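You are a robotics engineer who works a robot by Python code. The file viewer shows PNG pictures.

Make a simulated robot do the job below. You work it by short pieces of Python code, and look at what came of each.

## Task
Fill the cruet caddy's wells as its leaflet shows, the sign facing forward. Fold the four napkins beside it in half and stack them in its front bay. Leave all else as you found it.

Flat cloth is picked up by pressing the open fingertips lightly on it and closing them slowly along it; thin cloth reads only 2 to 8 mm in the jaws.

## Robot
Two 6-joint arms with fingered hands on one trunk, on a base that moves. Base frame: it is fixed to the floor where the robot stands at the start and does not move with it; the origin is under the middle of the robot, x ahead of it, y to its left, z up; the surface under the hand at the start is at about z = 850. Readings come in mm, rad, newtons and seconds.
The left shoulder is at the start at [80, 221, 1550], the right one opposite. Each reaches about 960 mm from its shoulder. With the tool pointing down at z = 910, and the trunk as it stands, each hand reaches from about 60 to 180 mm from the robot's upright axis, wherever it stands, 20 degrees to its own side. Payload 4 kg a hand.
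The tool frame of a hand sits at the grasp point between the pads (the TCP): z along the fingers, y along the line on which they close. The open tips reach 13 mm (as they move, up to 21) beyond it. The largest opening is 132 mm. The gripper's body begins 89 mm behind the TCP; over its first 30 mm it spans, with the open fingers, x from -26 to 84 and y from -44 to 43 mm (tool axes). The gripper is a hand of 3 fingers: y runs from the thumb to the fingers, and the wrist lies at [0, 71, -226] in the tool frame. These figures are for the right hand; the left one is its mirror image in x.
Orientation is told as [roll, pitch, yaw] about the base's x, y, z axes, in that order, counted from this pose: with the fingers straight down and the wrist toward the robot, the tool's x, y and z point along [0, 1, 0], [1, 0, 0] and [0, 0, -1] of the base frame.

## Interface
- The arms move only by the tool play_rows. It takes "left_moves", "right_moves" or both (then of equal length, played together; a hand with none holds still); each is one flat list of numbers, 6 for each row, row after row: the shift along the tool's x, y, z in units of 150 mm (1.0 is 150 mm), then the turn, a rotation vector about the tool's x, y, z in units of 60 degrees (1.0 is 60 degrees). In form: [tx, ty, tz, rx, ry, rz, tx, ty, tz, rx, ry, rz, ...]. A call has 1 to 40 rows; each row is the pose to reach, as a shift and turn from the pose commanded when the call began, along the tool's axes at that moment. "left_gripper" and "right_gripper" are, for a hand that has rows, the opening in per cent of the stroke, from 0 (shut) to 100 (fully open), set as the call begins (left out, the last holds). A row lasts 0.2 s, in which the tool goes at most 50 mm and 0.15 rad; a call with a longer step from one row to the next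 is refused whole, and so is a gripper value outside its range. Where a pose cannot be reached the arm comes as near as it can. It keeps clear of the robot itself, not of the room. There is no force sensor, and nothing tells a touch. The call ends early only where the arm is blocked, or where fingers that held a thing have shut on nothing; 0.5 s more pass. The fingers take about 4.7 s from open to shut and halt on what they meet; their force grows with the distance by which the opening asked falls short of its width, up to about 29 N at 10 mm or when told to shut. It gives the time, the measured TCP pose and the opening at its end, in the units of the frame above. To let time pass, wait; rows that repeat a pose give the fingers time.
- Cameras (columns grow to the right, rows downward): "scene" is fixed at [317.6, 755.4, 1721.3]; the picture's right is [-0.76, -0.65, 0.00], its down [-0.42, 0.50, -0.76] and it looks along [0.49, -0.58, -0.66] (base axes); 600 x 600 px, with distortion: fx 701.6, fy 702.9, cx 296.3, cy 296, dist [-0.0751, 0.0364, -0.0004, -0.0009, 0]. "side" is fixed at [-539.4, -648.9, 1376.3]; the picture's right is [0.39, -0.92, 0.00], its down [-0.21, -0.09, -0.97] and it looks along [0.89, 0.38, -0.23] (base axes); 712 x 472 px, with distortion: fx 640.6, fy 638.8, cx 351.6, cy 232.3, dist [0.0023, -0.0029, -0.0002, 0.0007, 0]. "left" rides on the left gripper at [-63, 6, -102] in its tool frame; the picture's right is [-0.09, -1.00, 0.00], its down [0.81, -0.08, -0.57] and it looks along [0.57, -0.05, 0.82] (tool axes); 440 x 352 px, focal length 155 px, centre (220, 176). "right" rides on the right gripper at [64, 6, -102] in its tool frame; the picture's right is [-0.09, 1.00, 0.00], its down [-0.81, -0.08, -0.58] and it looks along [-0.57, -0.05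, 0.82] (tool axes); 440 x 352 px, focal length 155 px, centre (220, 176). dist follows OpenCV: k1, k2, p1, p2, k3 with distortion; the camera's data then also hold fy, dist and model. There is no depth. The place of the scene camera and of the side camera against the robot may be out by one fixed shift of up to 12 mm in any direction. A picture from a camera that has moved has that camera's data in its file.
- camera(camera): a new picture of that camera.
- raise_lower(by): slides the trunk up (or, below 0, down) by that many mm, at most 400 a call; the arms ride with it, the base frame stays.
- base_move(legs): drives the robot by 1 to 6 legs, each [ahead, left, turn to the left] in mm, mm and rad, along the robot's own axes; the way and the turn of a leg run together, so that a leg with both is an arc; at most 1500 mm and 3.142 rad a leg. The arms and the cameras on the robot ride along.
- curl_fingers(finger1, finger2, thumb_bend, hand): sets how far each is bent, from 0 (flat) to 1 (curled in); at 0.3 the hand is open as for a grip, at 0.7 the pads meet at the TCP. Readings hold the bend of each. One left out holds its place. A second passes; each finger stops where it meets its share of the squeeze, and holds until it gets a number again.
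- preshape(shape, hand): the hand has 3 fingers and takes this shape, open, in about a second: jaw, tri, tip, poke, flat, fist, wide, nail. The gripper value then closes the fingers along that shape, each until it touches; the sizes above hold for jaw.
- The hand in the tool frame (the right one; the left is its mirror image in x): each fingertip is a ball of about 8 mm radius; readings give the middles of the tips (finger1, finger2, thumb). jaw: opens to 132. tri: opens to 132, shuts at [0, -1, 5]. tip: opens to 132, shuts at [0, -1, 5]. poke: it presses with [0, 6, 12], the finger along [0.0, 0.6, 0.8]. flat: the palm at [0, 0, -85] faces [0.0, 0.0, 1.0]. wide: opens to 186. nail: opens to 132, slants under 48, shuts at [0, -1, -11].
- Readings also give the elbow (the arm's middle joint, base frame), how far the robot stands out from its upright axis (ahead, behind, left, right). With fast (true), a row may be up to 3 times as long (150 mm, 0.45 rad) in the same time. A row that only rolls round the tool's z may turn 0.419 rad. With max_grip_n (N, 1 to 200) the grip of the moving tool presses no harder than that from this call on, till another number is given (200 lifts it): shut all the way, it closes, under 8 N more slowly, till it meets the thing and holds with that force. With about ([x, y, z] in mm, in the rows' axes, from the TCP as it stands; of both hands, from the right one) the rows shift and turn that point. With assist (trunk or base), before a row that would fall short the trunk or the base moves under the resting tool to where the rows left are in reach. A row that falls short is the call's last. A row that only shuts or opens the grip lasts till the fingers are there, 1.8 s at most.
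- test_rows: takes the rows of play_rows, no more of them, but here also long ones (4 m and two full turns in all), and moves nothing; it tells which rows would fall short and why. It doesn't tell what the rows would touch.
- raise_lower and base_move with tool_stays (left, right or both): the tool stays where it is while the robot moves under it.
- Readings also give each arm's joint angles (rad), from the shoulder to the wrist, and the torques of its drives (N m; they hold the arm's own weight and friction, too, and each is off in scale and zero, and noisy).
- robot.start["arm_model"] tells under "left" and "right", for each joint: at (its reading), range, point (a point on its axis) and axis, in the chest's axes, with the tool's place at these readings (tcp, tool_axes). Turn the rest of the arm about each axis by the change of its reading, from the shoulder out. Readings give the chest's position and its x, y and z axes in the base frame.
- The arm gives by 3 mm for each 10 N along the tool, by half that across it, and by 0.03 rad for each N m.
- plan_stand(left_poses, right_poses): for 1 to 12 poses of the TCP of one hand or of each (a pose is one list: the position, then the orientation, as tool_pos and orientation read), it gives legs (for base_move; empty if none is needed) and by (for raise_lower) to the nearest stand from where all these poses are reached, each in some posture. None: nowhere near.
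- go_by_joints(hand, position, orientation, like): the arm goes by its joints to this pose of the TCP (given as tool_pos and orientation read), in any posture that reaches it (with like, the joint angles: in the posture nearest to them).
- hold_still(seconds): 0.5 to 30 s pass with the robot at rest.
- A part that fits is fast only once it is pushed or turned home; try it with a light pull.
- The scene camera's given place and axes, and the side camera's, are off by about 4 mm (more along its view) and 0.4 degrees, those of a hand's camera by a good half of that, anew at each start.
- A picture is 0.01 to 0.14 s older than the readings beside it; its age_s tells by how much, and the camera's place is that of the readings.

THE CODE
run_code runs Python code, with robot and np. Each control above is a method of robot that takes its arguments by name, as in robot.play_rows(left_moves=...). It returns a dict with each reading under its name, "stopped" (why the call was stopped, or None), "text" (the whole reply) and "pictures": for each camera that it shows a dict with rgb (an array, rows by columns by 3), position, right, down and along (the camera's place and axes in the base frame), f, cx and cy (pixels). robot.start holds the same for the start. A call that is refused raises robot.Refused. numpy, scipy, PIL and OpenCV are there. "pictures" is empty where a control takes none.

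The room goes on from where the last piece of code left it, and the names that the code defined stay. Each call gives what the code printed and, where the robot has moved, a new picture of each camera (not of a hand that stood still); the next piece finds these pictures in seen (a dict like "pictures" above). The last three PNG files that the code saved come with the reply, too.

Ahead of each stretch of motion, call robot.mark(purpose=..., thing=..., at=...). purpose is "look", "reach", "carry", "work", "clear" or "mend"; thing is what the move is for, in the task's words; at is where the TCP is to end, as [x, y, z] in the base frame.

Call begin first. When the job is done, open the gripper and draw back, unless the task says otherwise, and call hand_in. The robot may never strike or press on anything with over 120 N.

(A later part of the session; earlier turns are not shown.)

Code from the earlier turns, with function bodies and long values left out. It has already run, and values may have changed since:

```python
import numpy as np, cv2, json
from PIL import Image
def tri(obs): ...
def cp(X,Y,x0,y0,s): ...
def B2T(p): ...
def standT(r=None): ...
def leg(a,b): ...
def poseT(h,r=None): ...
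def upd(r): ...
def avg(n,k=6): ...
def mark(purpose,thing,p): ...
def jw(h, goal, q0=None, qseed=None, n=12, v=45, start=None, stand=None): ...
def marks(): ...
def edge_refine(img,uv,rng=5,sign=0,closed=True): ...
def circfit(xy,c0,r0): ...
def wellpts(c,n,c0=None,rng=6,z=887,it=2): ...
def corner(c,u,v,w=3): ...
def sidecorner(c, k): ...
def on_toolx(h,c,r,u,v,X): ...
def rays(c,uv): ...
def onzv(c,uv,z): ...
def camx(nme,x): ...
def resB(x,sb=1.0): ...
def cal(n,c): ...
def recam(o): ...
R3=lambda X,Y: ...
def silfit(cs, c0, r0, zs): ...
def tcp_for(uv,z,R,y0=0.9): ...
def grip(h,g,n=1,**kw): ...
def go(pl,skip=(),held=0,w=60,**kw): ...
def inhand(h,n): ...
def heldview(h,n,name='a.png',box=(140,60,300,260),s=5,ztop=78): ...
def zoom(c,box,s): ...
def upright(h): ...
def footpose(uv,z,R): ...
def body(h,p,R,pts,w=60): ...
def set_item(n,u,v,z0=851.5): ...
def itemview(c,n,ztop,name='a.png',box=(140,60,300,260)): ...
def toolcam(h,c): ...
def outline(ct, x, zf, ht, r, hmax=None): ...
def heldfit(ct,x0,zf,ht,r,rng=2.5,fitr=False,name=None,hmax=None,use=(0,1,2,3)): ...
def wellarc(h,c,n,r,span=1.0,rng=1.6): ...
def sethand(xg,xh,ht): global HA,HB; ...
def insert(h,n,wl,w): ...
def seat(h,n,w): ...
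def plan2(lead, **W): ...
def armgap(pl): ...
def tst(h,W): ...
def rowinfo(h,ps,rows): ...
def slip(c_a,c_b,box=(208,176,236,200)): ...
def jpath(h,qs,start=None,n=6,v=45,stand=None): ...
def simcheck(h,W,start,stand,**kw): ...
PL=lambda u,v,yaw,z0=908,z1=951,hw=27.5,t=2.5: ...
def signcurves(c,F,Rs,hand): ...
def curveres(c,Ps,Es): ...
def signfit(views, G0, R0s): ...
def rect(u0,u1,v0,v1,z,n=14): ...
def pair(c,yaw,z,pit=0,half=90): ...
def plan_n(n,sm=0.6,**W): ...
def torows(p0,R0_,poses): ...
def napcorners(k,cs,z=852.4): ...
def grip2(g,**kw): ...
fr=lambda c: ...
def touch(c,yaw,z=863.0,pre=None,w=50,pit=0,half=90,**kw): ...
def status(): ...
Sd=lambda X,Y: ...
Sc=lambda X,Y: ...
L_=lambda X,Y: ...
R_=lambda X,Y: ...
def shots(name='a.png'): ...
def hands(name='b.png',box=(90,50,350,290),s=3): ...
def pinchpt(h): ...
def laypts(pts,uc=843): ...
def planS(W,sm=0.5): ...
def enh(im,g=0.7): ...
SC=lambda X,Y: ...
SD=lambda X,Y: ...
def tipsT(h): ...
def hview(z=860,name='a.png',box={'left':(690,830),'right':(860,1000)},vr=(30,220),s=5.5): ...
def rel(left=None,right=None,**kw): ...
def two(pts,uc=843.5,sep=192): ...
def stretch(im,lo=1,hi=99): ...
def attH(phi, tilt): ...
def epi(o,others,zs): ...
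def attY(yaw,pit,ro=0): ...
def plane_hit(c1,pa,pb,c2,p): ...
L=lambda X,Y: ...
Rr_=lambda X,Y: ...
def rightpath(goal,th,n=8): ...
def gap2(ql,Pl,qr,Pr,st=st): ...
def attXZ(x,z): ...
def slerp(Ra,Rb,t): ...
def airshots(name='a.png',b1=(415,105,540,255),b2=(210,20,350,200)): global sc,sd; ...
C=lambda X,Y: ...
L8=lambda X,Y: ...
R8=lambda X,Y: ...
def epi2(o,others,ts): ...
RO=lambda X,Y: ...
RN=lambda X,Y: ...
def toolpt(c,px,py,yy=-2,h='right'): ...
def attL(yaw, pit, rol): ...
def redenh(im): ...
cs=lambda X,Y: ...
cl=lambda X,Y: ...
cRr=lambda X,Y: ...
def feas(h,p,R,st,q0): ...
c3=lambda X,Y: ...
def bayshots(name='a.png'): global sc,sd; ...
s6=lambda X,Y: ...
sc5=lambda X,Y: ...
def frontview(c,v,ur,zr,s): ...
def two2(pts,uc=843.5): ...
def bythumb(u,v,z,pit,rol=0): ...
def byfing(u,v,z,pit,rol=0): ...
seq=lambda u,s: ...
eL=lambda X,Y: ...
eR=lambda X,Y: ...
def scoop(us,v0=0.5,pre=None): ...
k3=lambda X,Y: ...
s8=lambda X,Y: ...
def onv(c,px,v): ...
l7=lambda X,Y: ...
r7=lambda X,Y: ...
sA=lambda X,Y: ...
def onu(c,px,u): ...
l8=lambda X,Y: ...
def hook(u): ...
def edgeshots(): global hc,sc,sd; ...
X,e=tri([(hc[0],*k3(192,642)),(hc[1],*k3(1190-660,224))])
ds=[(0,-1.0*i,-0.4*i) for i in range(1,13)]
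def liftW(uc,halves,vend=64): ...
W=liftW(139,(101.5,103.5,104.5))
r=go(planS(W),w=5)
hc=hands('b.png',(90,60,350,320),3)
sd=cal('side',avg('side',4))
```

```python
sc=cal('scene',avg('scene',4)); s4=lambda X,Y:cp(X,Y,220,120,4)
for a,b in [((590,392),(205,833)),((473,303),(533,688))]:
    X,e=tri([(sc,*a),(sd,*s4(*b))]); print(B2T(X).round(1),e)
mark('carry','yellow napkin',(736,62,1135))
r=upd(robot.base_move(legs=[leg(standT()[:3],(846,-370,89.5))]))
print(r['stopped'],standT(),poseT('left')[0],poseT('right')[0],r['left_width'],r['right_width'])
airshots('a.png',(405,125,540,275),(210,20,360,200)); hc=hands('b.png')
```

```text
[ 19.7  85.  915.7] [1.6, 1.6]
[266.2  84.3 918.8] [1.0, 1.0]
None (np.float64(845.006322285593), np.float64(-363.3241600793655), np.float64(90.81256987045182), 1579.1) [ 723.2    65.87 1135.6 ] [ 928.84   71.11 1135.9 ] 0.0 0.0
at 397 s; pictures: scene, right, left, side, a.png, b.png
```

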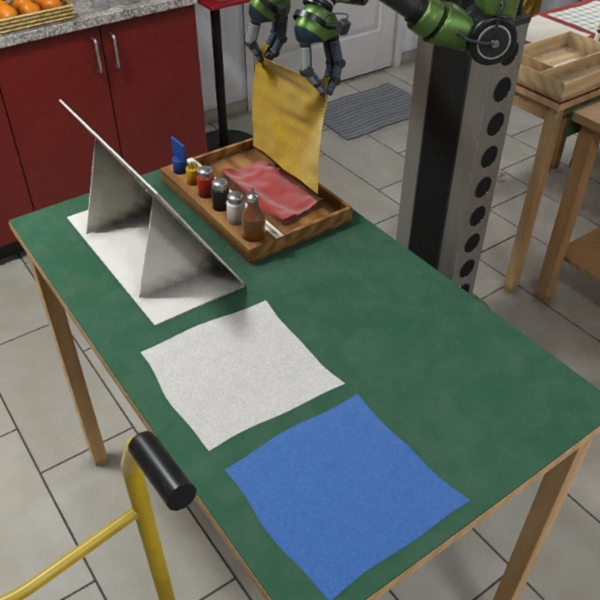

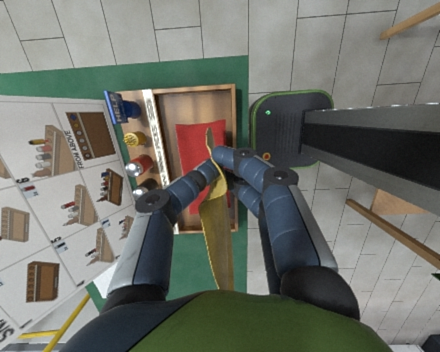

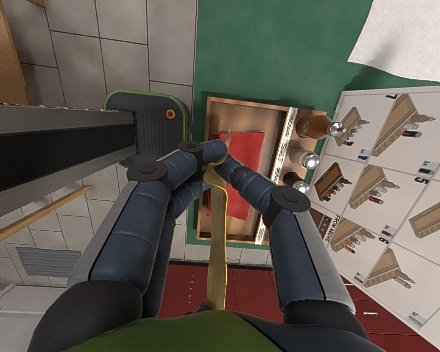

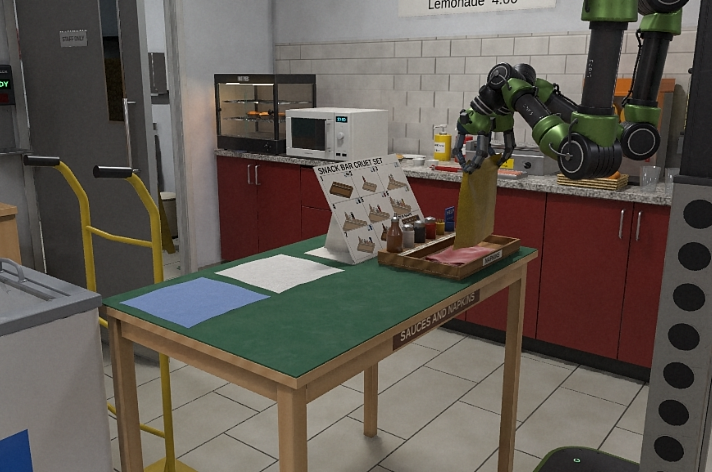

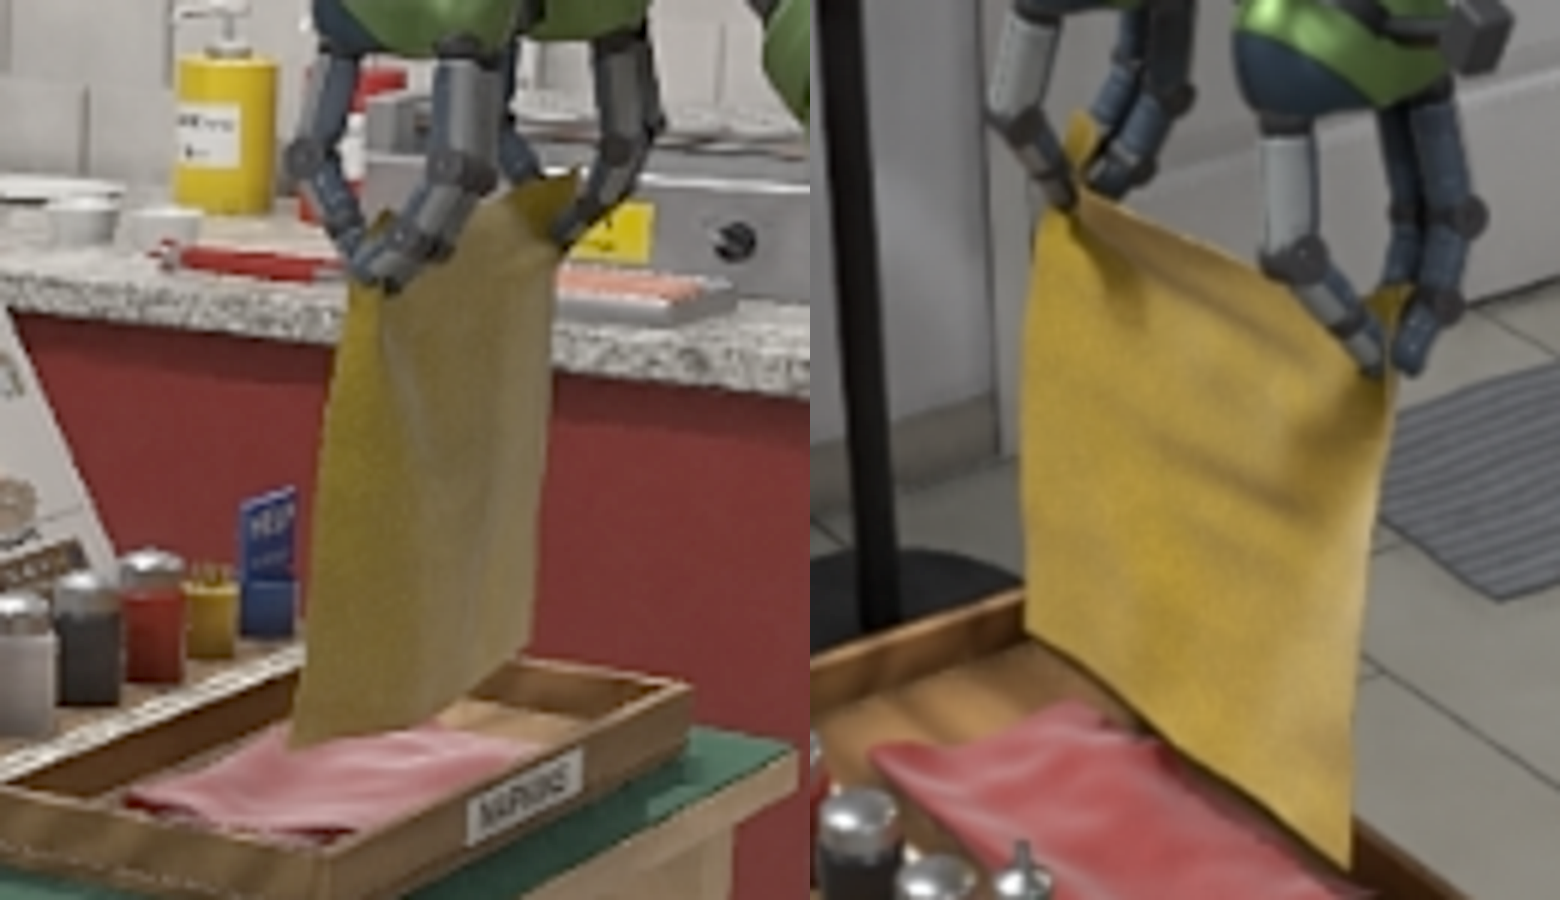

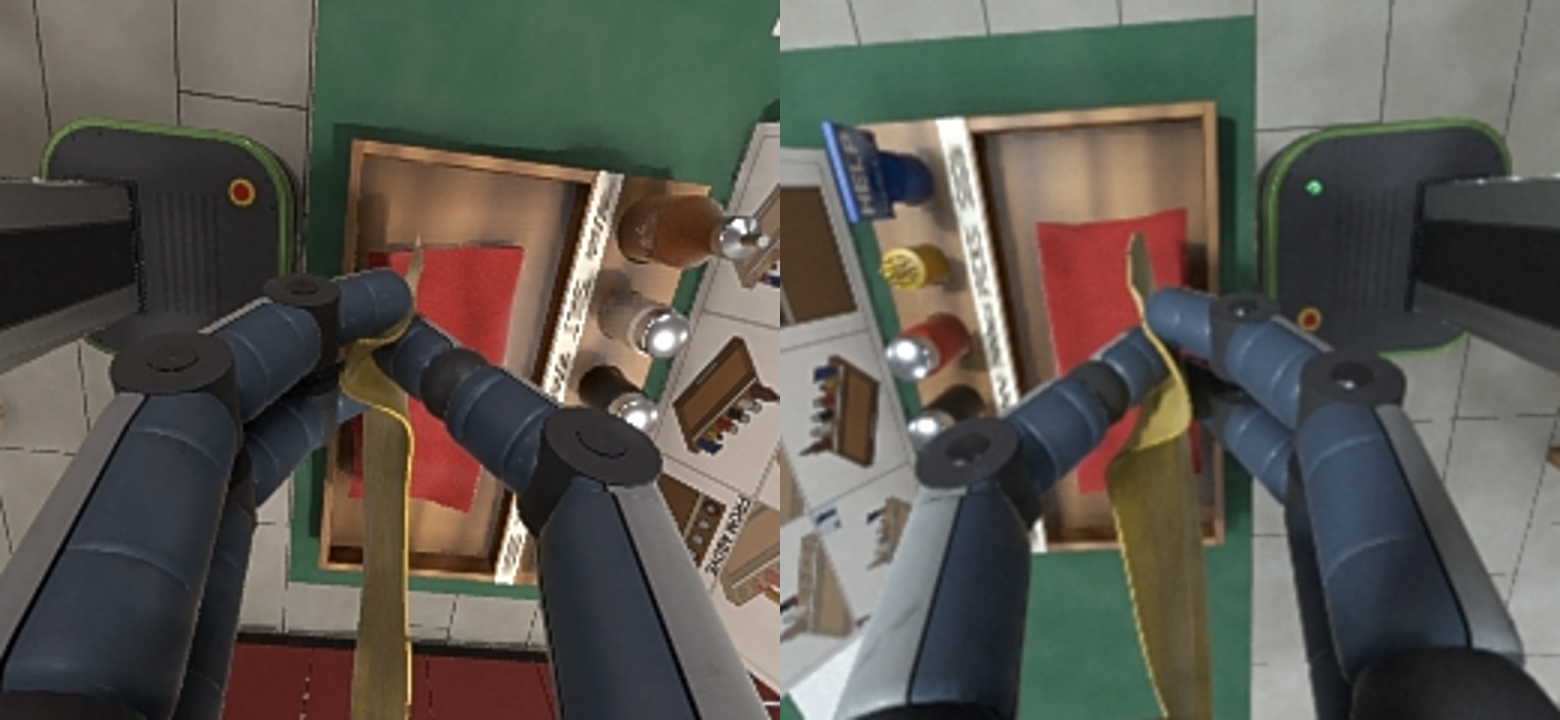

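```python
H=102.8; UC=837
mark('carry','yellow napkin',(UC-H,167,991))
W=two2([(49,1112,0,14,H,12),(51,1094,-4,14,H,9),(71,1080,-8,14,H,11),(99,1054,-10,14,H,16),(135,1021,-8,14,H,16),(167,991,-3,14,H,14)],UC)
r=go(planS(W),w=5)
print(r['stopped'],r['right_fingertips'],r['left_fingertips'],r['left_joint torques'][0],r['right_joint torques'][0])
bayshots()
hc=hview(874,'b.png',{'left':(690,850),'right':(850,1010)},(30,220),4.8)
```

```text
left {'err': 0.04, 'margin': 0.16, 'leaf': 184.48, 'items': 63.19, 'jump': 0.06} vinegar q [-0.42  0.12  0.    1.57 -0.46 -1.17 -2.75] elbow [ 655. -208. 1212.]
right {'err': 0.04, 'margin': 0.18, 'leaf': 184.49, 'items': 73.2, 'jump': 0.06} picks q [-0.42  0.12  0.    1.57 -0.48 -1.19 -2.72] elbow [1030. -203. 1212.]
left 18 rows; at [736.4 167.3 991.7] err [2.2 0.3 0.7] rot [-0.18 -0.04  0.24] w 0.0
right 18 rows; at [941.  166.9 991.4] err [ 1.2 -0.1  0.4] rot [-0.3   0.04  0.08] w 0.0
None [[11.8, 3.9, 5.3], [-12.1, 2.4, 6.6], [-0.4, -5.4, 5.2]] [[-11.5, 3.6, 5.3], [12.0, 3.2, 5.6], [-0.2, -2.9, 5.3]] 2.13 1.58
left [[724.0, 163.4, 989.5], [746.8, 163.9, 983.6], [734.9, 169.9, 986.5]]
right [[953.7, 162.8, 989.3], [930.8, 164.1, 982.2], [941.9, 172.0, 986.0]]
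at 401 s; pictures: scene, right, left, side, a.png, b.png
```

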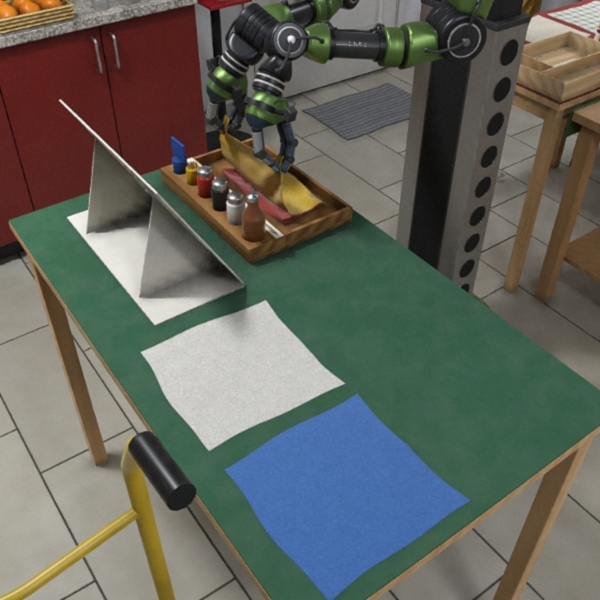

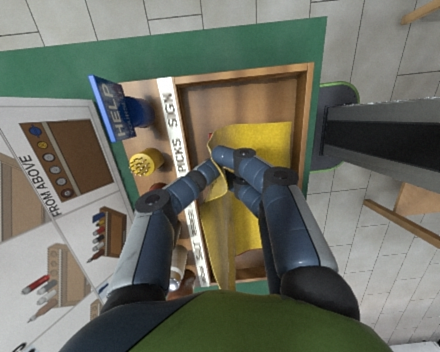

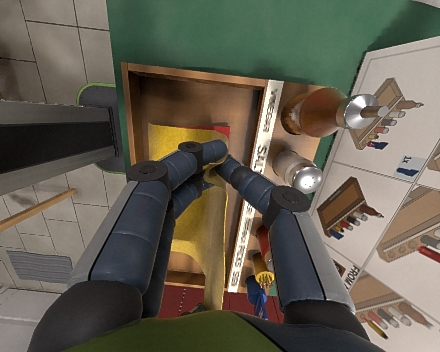

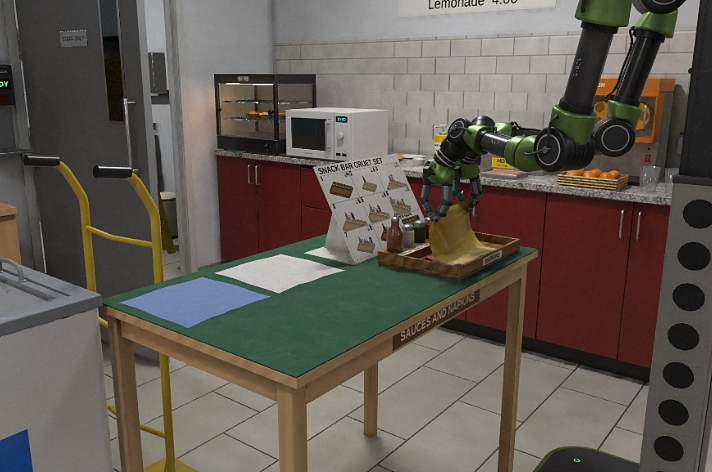

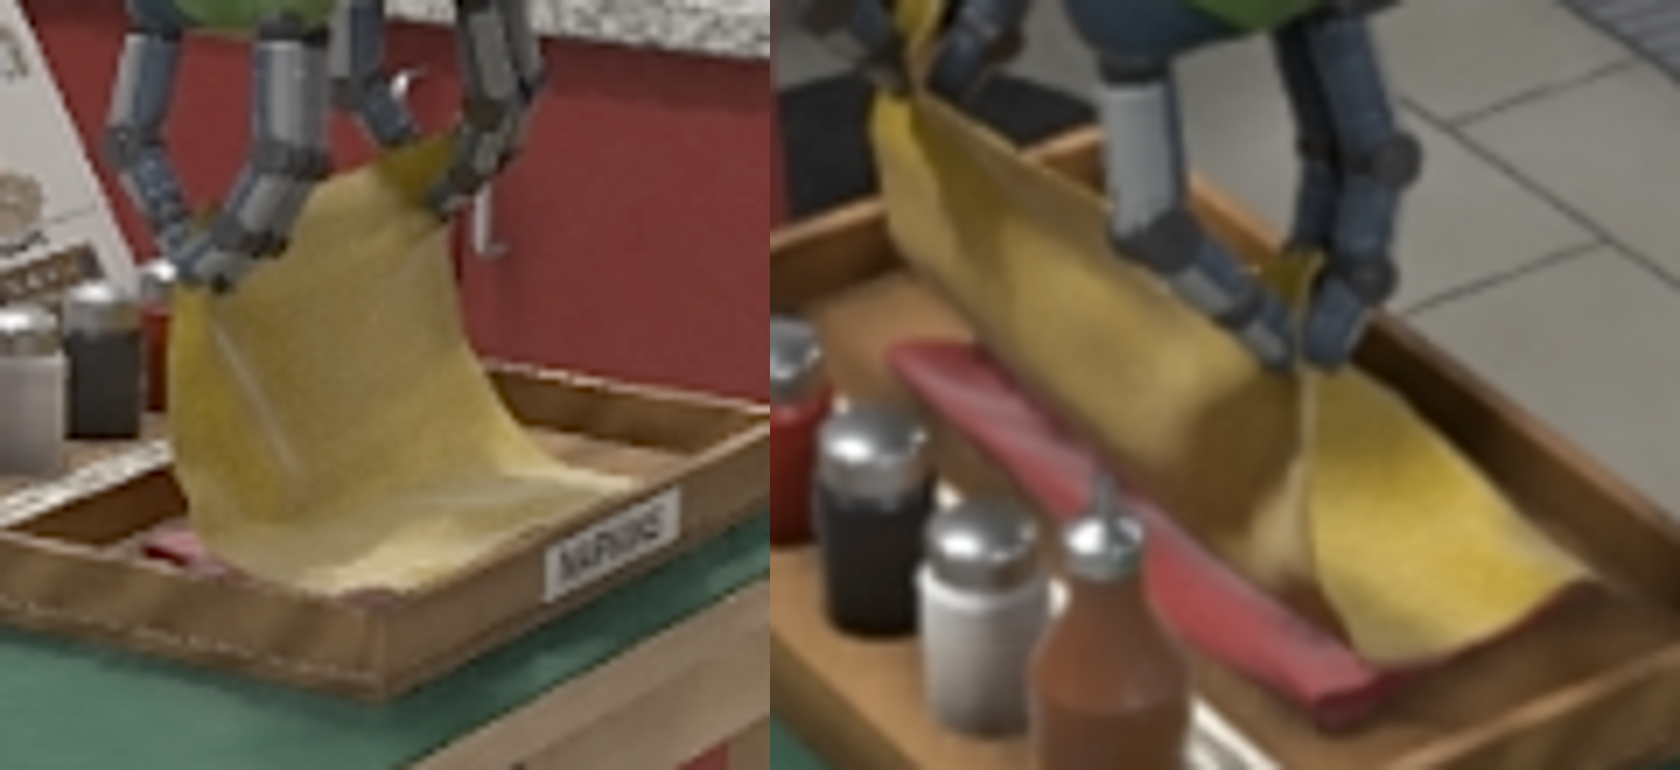

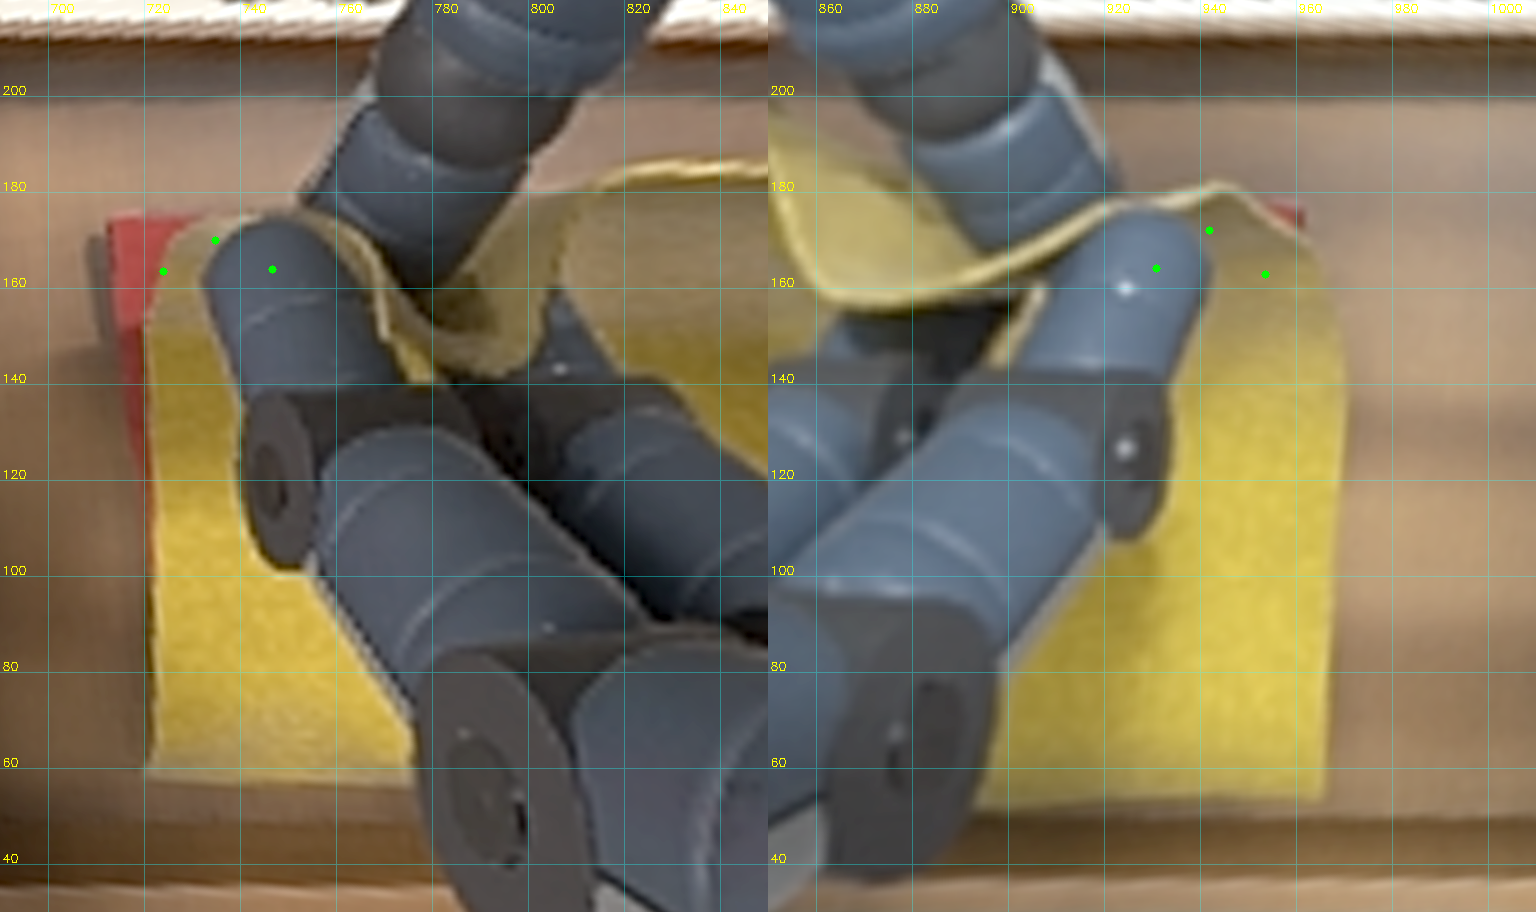

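```python
H=102.2; UC=841
mark('work','yellow napkin: fold in half',(UC-H,96,905))
W=two2([(166,975,3,13,H,10),(147,957,10,11,H,14),(118,931,18,8,H,14),(97,905,22,6,H,9)],UC)
r=go(planS(W),w=5)
print(r['stopped'],r['right_fingertips'],r['left_fingertips'],r['left_joint torques'][0],r['right_joint torques'][0])
bayshots()
hc=hview(879,'b.png',{'left':(690,850),'right':(850,1010)},(30,220),4.8)
```

```text
left {'err': 0.01, 'margin': 0.26, 'leaf': 183.17, 'items': 61.64, 'jump': 0.1} salt q [-0.55 -0.25  0.    1.57 -1.06 -0.59 -1.98] elbow [ 595. -331. 1207.]
right {'err': 0.01, 'margin': 0.28, 'leaf': 183.2, 'items': 66.74, 'jump': 0.1} picks q [-0.55 -0.26  0.    1.58 -1.07 -0.62 -1.96] elbow [1096. -326. 1207.]
left 13 rows; at [737.6  96.6 904.6] err [-1.2 -0.4 -0.4] rot [ 0.24 -0.16 -0.06] w 0.0
right 13 rows; at [943.1  96.7 904.5] err [-0.1 -0.3 -0.5] rot [ 0.41  0.06 -0.29] w 0.0
None [[12.3, 3.7, 5.9], [-12.1, 2.4, 6.6], [0.1, -4.8, 4.3]] [[-11.5, 3.6, 5.3], [12.0, 3.2, 5.6], [0.1, -2.7, 3.7]] 1.21 -0.78
left [[725.5, 95.3, 899.5], [748.9, 95.8, 897.0], [737.5, 100.5, 902.2]]
right [[956.1, 95.4, 898.9], [931.8, 97.0, 896.3], [943.5, 102.7, 902.4]]
at 405 s; pictures: scene, right, left, side, a.png, b.png
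```

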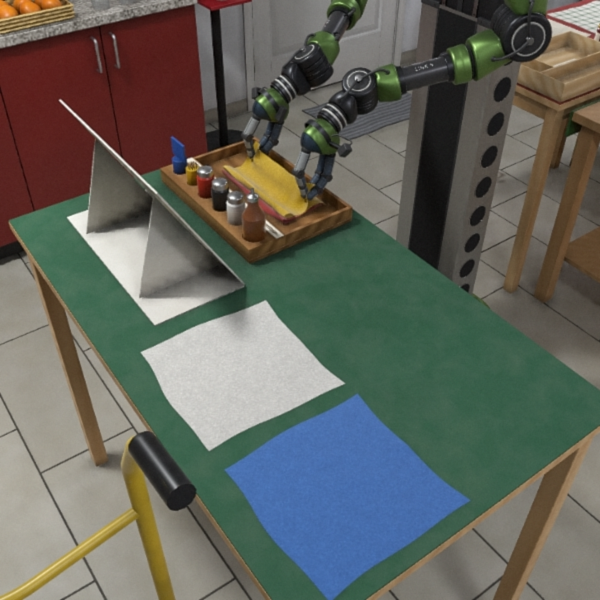

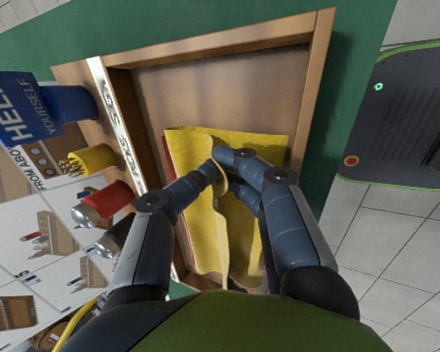

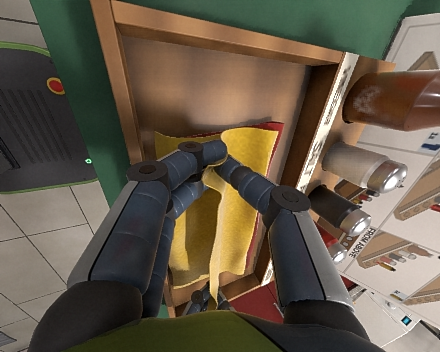

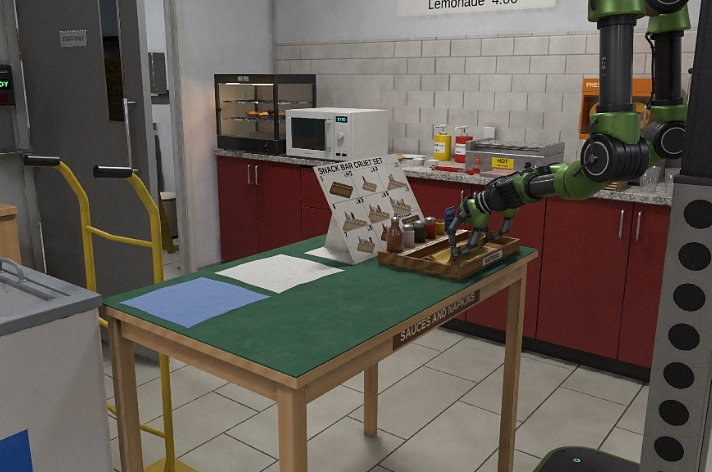

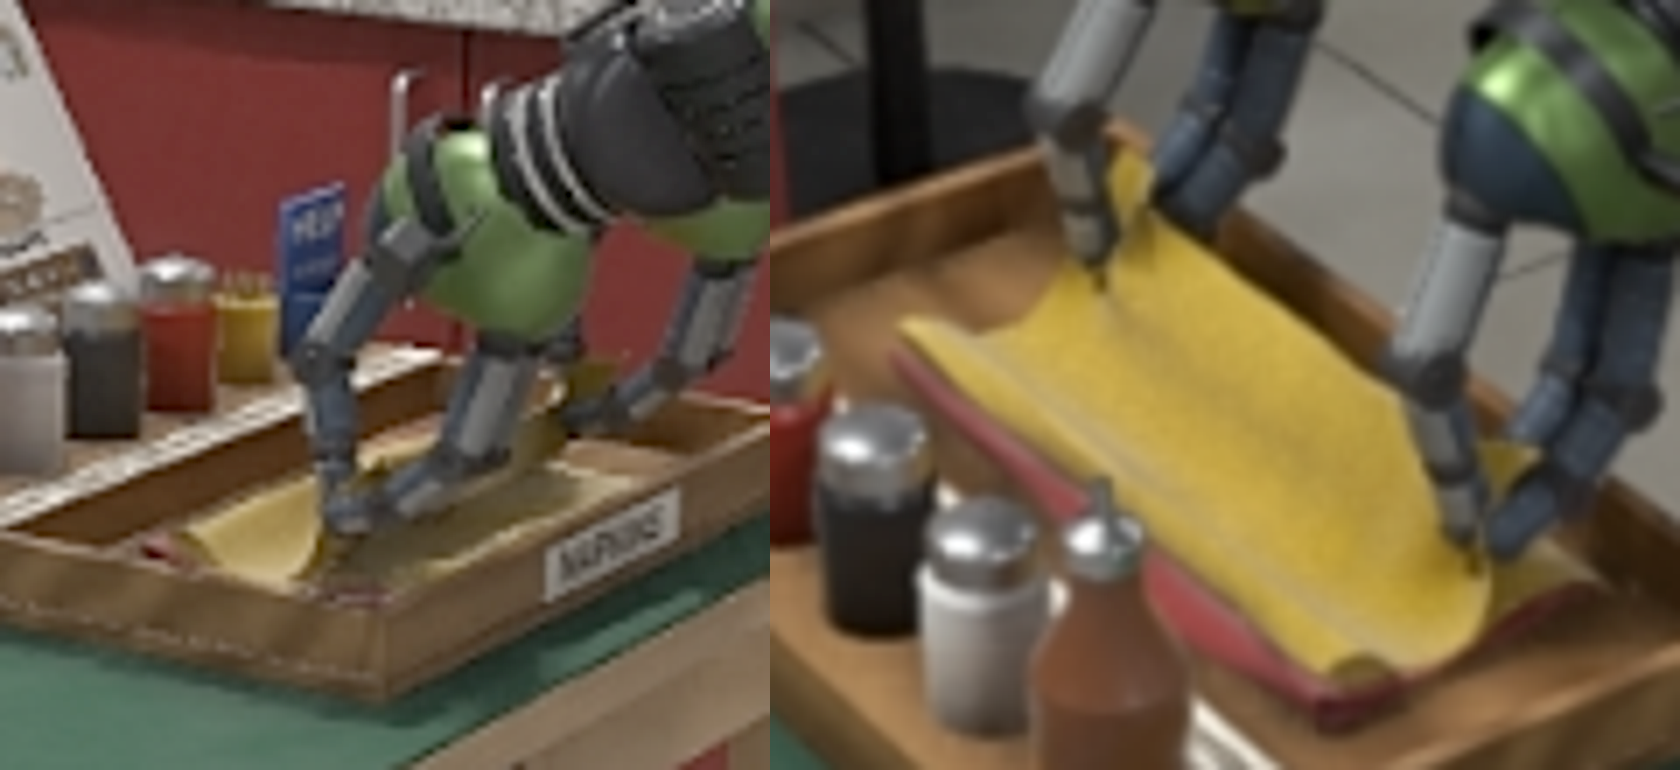

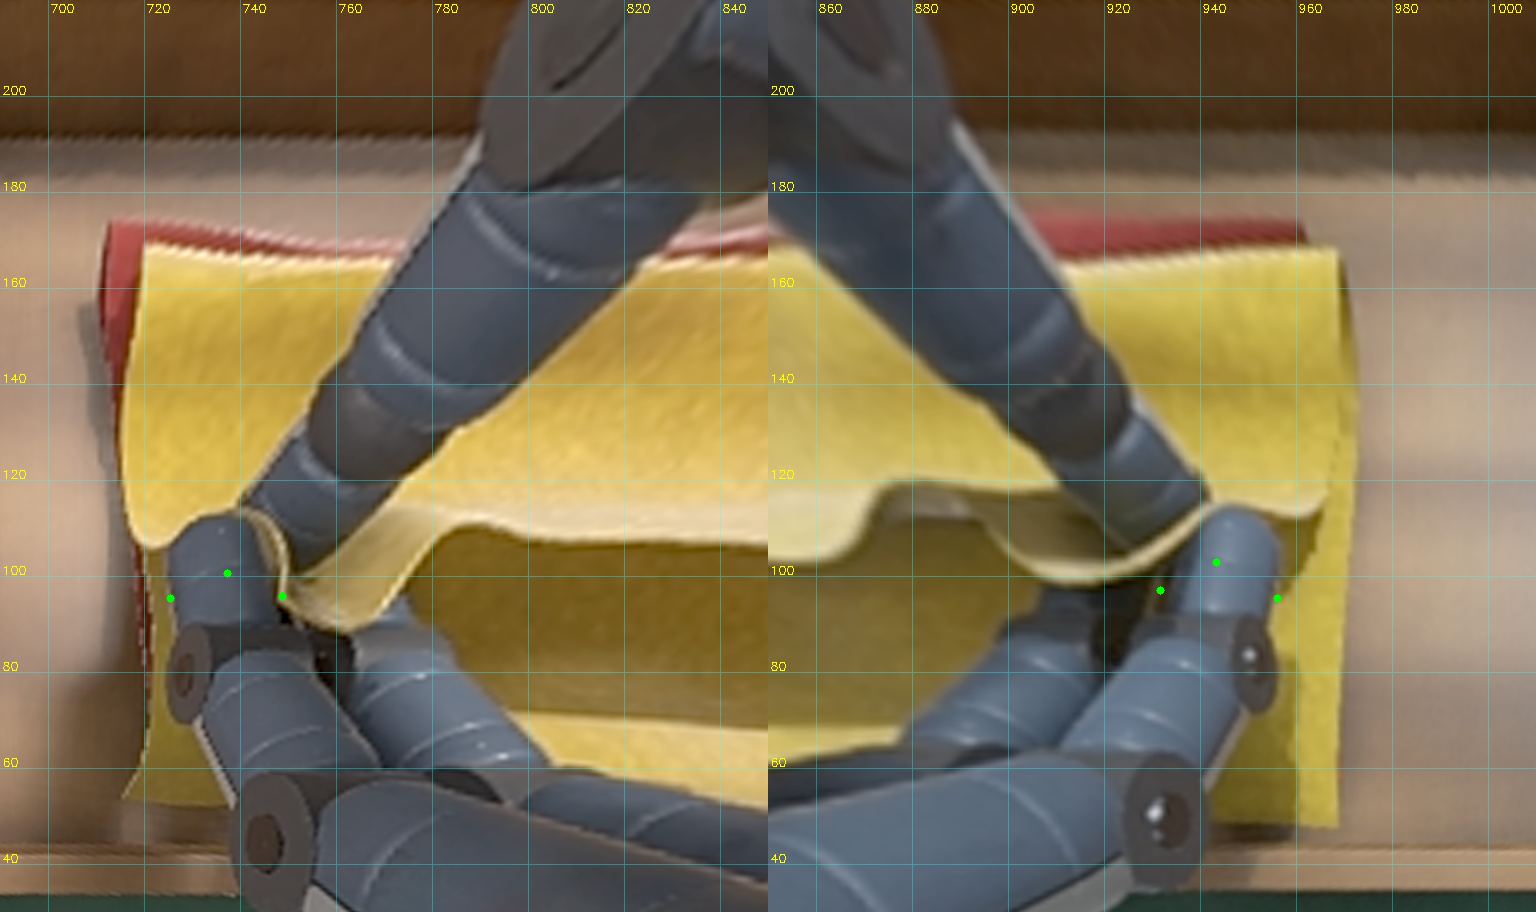

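```python
H=102.6; UC=842
mark('mend','yellow napkin: fold in half',(UC-H,109,906))
W=two2([(126,934,17,8,H,14),(154,951,11,9,H,12),(152,945,12,9,H,8),(130,926,18,7,H,12),(110,906,22,6,H,9)],UC)
r=go(planS(W,0.4),w=5)
print(r['stopped'],r['left_joint torques'][0],r['right_joint torques'][0])
bayshots()
hc=hview(879,'b.png',{'left':(690,850),'right':(850,1010)},(30,220),4.8)
```

```text
left {'err': 0.01, 'margin': 0.48, 'leaf': 184.77, 'items': 63.27, 'jump': 0.12} salt q [-0.52 -0.22  0.    1.55 -1.04 -0.58 -2.01] elbow [ 601. -323. 1205.]
right {'err': 0.01, 'margin': 0.5, 'leaf': 184.77, 'items': 67.06, 'jump': 0.12} picks q [-0.52 -0.23  0.    1.56 -1.05 -0.6  -1.99] elbow [1090. -319. 1206.]
left 14 rows; at [739.5 109.7 905.6] err [ 0.1 -0.3 -0.4] rot [ 0.02  0.22 -0.14] w 0.0
right 14 rows; at [944.6 110.  906.6] err [-0.   0.   0.6] rot [-0.16  0.15  0.15] w 0.0
None 0.78 0.08
left [[727.4, 108.4, 900.6], [750.8, 108.8, 897.9], [739.4, 113.6, 903.2]]
right [[957.5, 108.8, 901.0], [933.2, 110.2, 898.4], [944.9, 116.1, 904.4]]
at 408 s; pictures: scene, right, left, side, a.png, b.png
```

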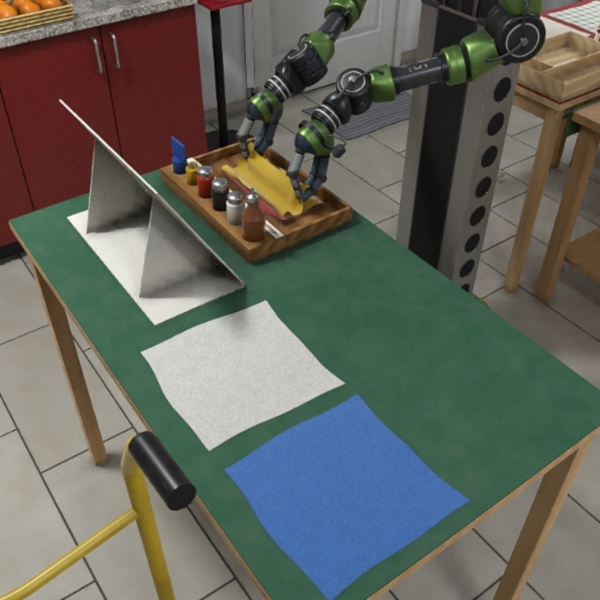

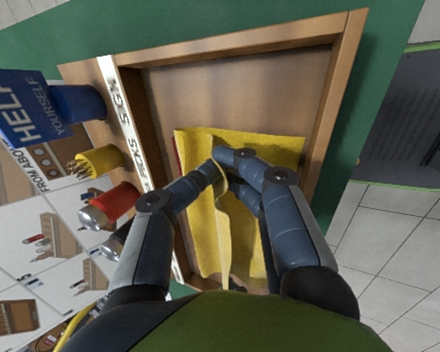

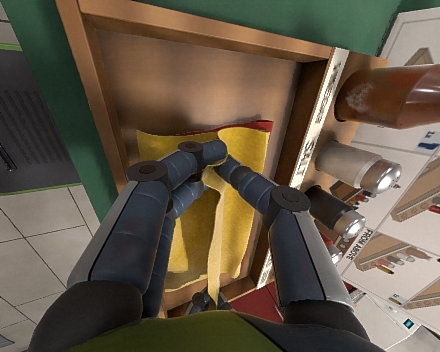

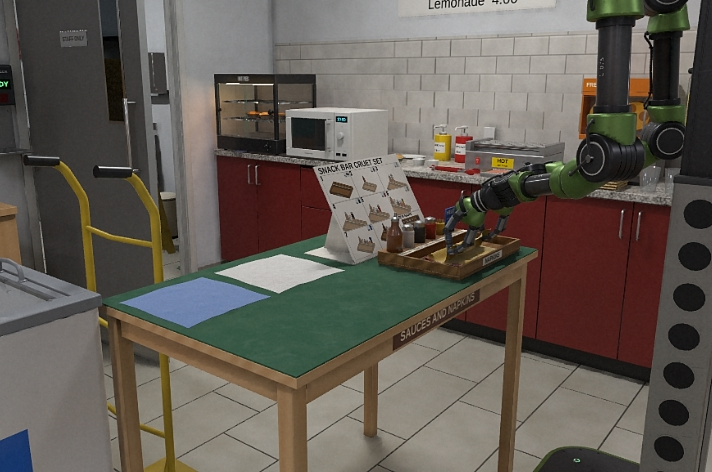

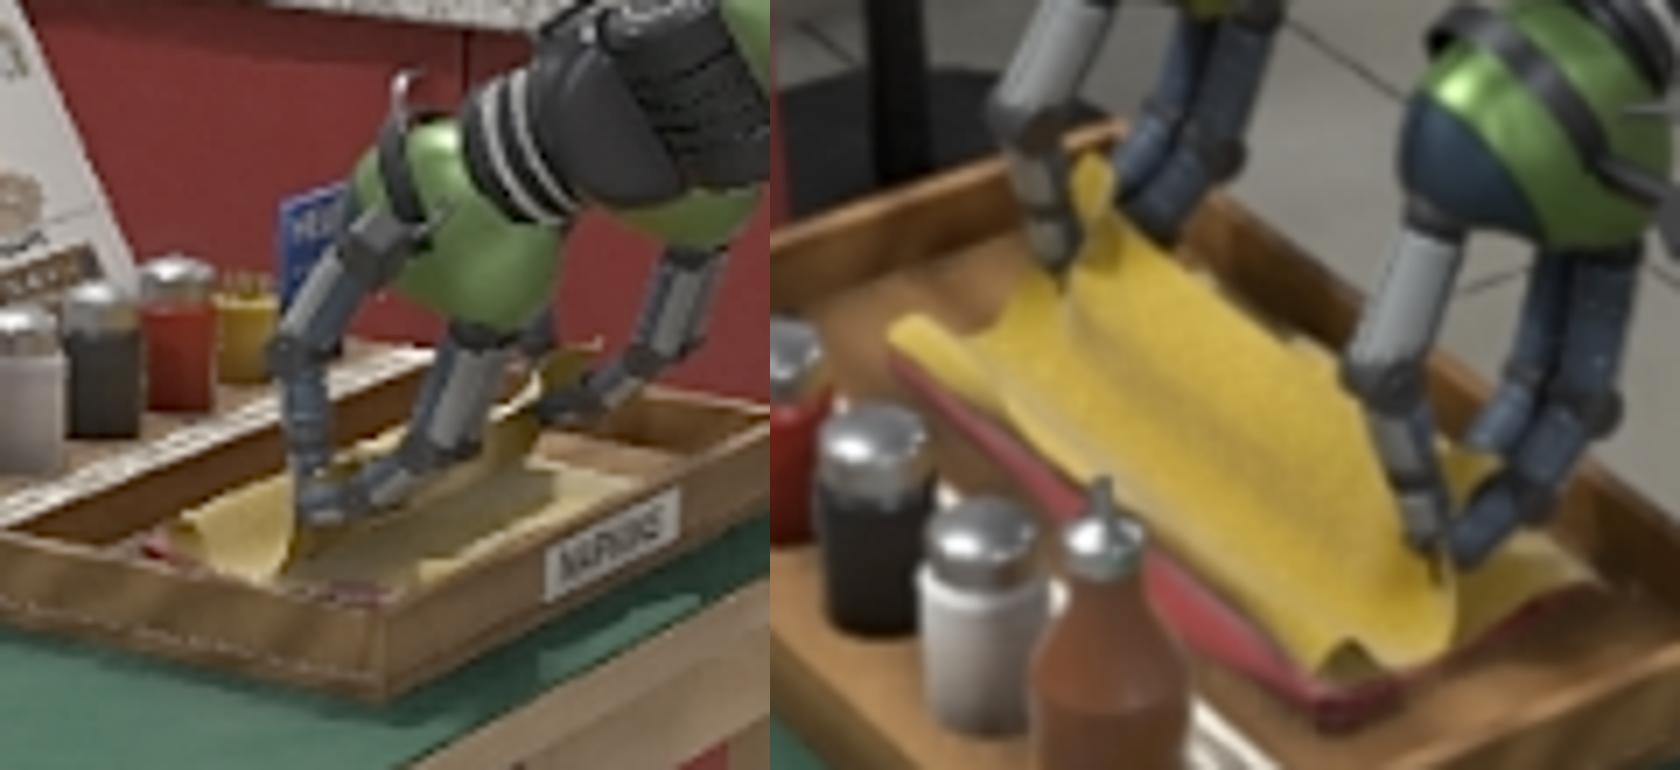

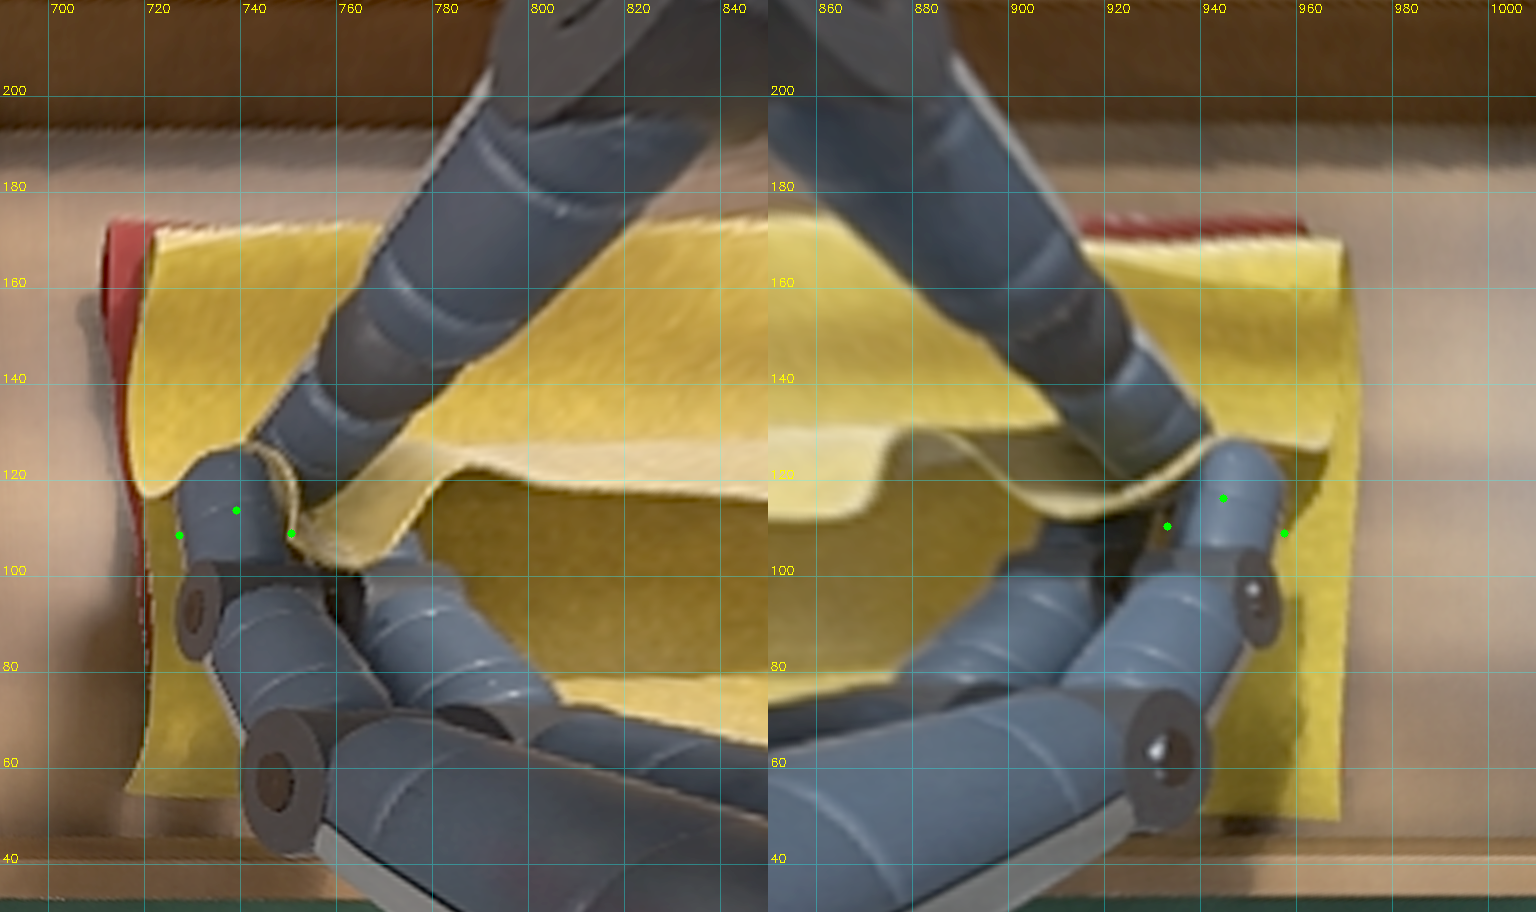

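```python
mark('clear','yellow napkin',(740,60,968))
ds=[(0,-2,0),(0,-4,0),(0,-8,1),(0,-20,7),(0,-34,21),(0,-46,42),(0,-50,62)]
r=rel(left=ds,right=ds,left_gripper=30,right_gripper=30)
bayshots()
hc=hview(879,'b.png',{'left':(690,850),'right':(850,1010)},(30,220),4.8)
```

```text
left [739.1  59.8 967.9] w 41.0 tips [[-11.4, 28.1, 5.4], [11.8, 28.0, 4.4], [0.3, -29.3, 4.4]] tq [ 0.9  3.2 -0.2  6.9 -0.6  0.4 -0.1]
right [944.8  59.6 968.4] w 39.8 tips [[11.9, 27.7, 5.1], [-11.2, 28.0, 6.5], [0.1, -29.7, 4.6]] tq [-1.   4.2 -1.1  7.6 -0.4  0.4 -0.1]
left [[726.0, 35.8, 953.8], [749.2, 35.5, 952.2], [740.2, 88.7, 974.7]]
right [[958.2, 35.8, 954.7], [935.4, 36.0, 950.9], [944.1, 88.9, 975.2]]
at 410 s; pictures: scene, right, left, side, a.png, b.png
```

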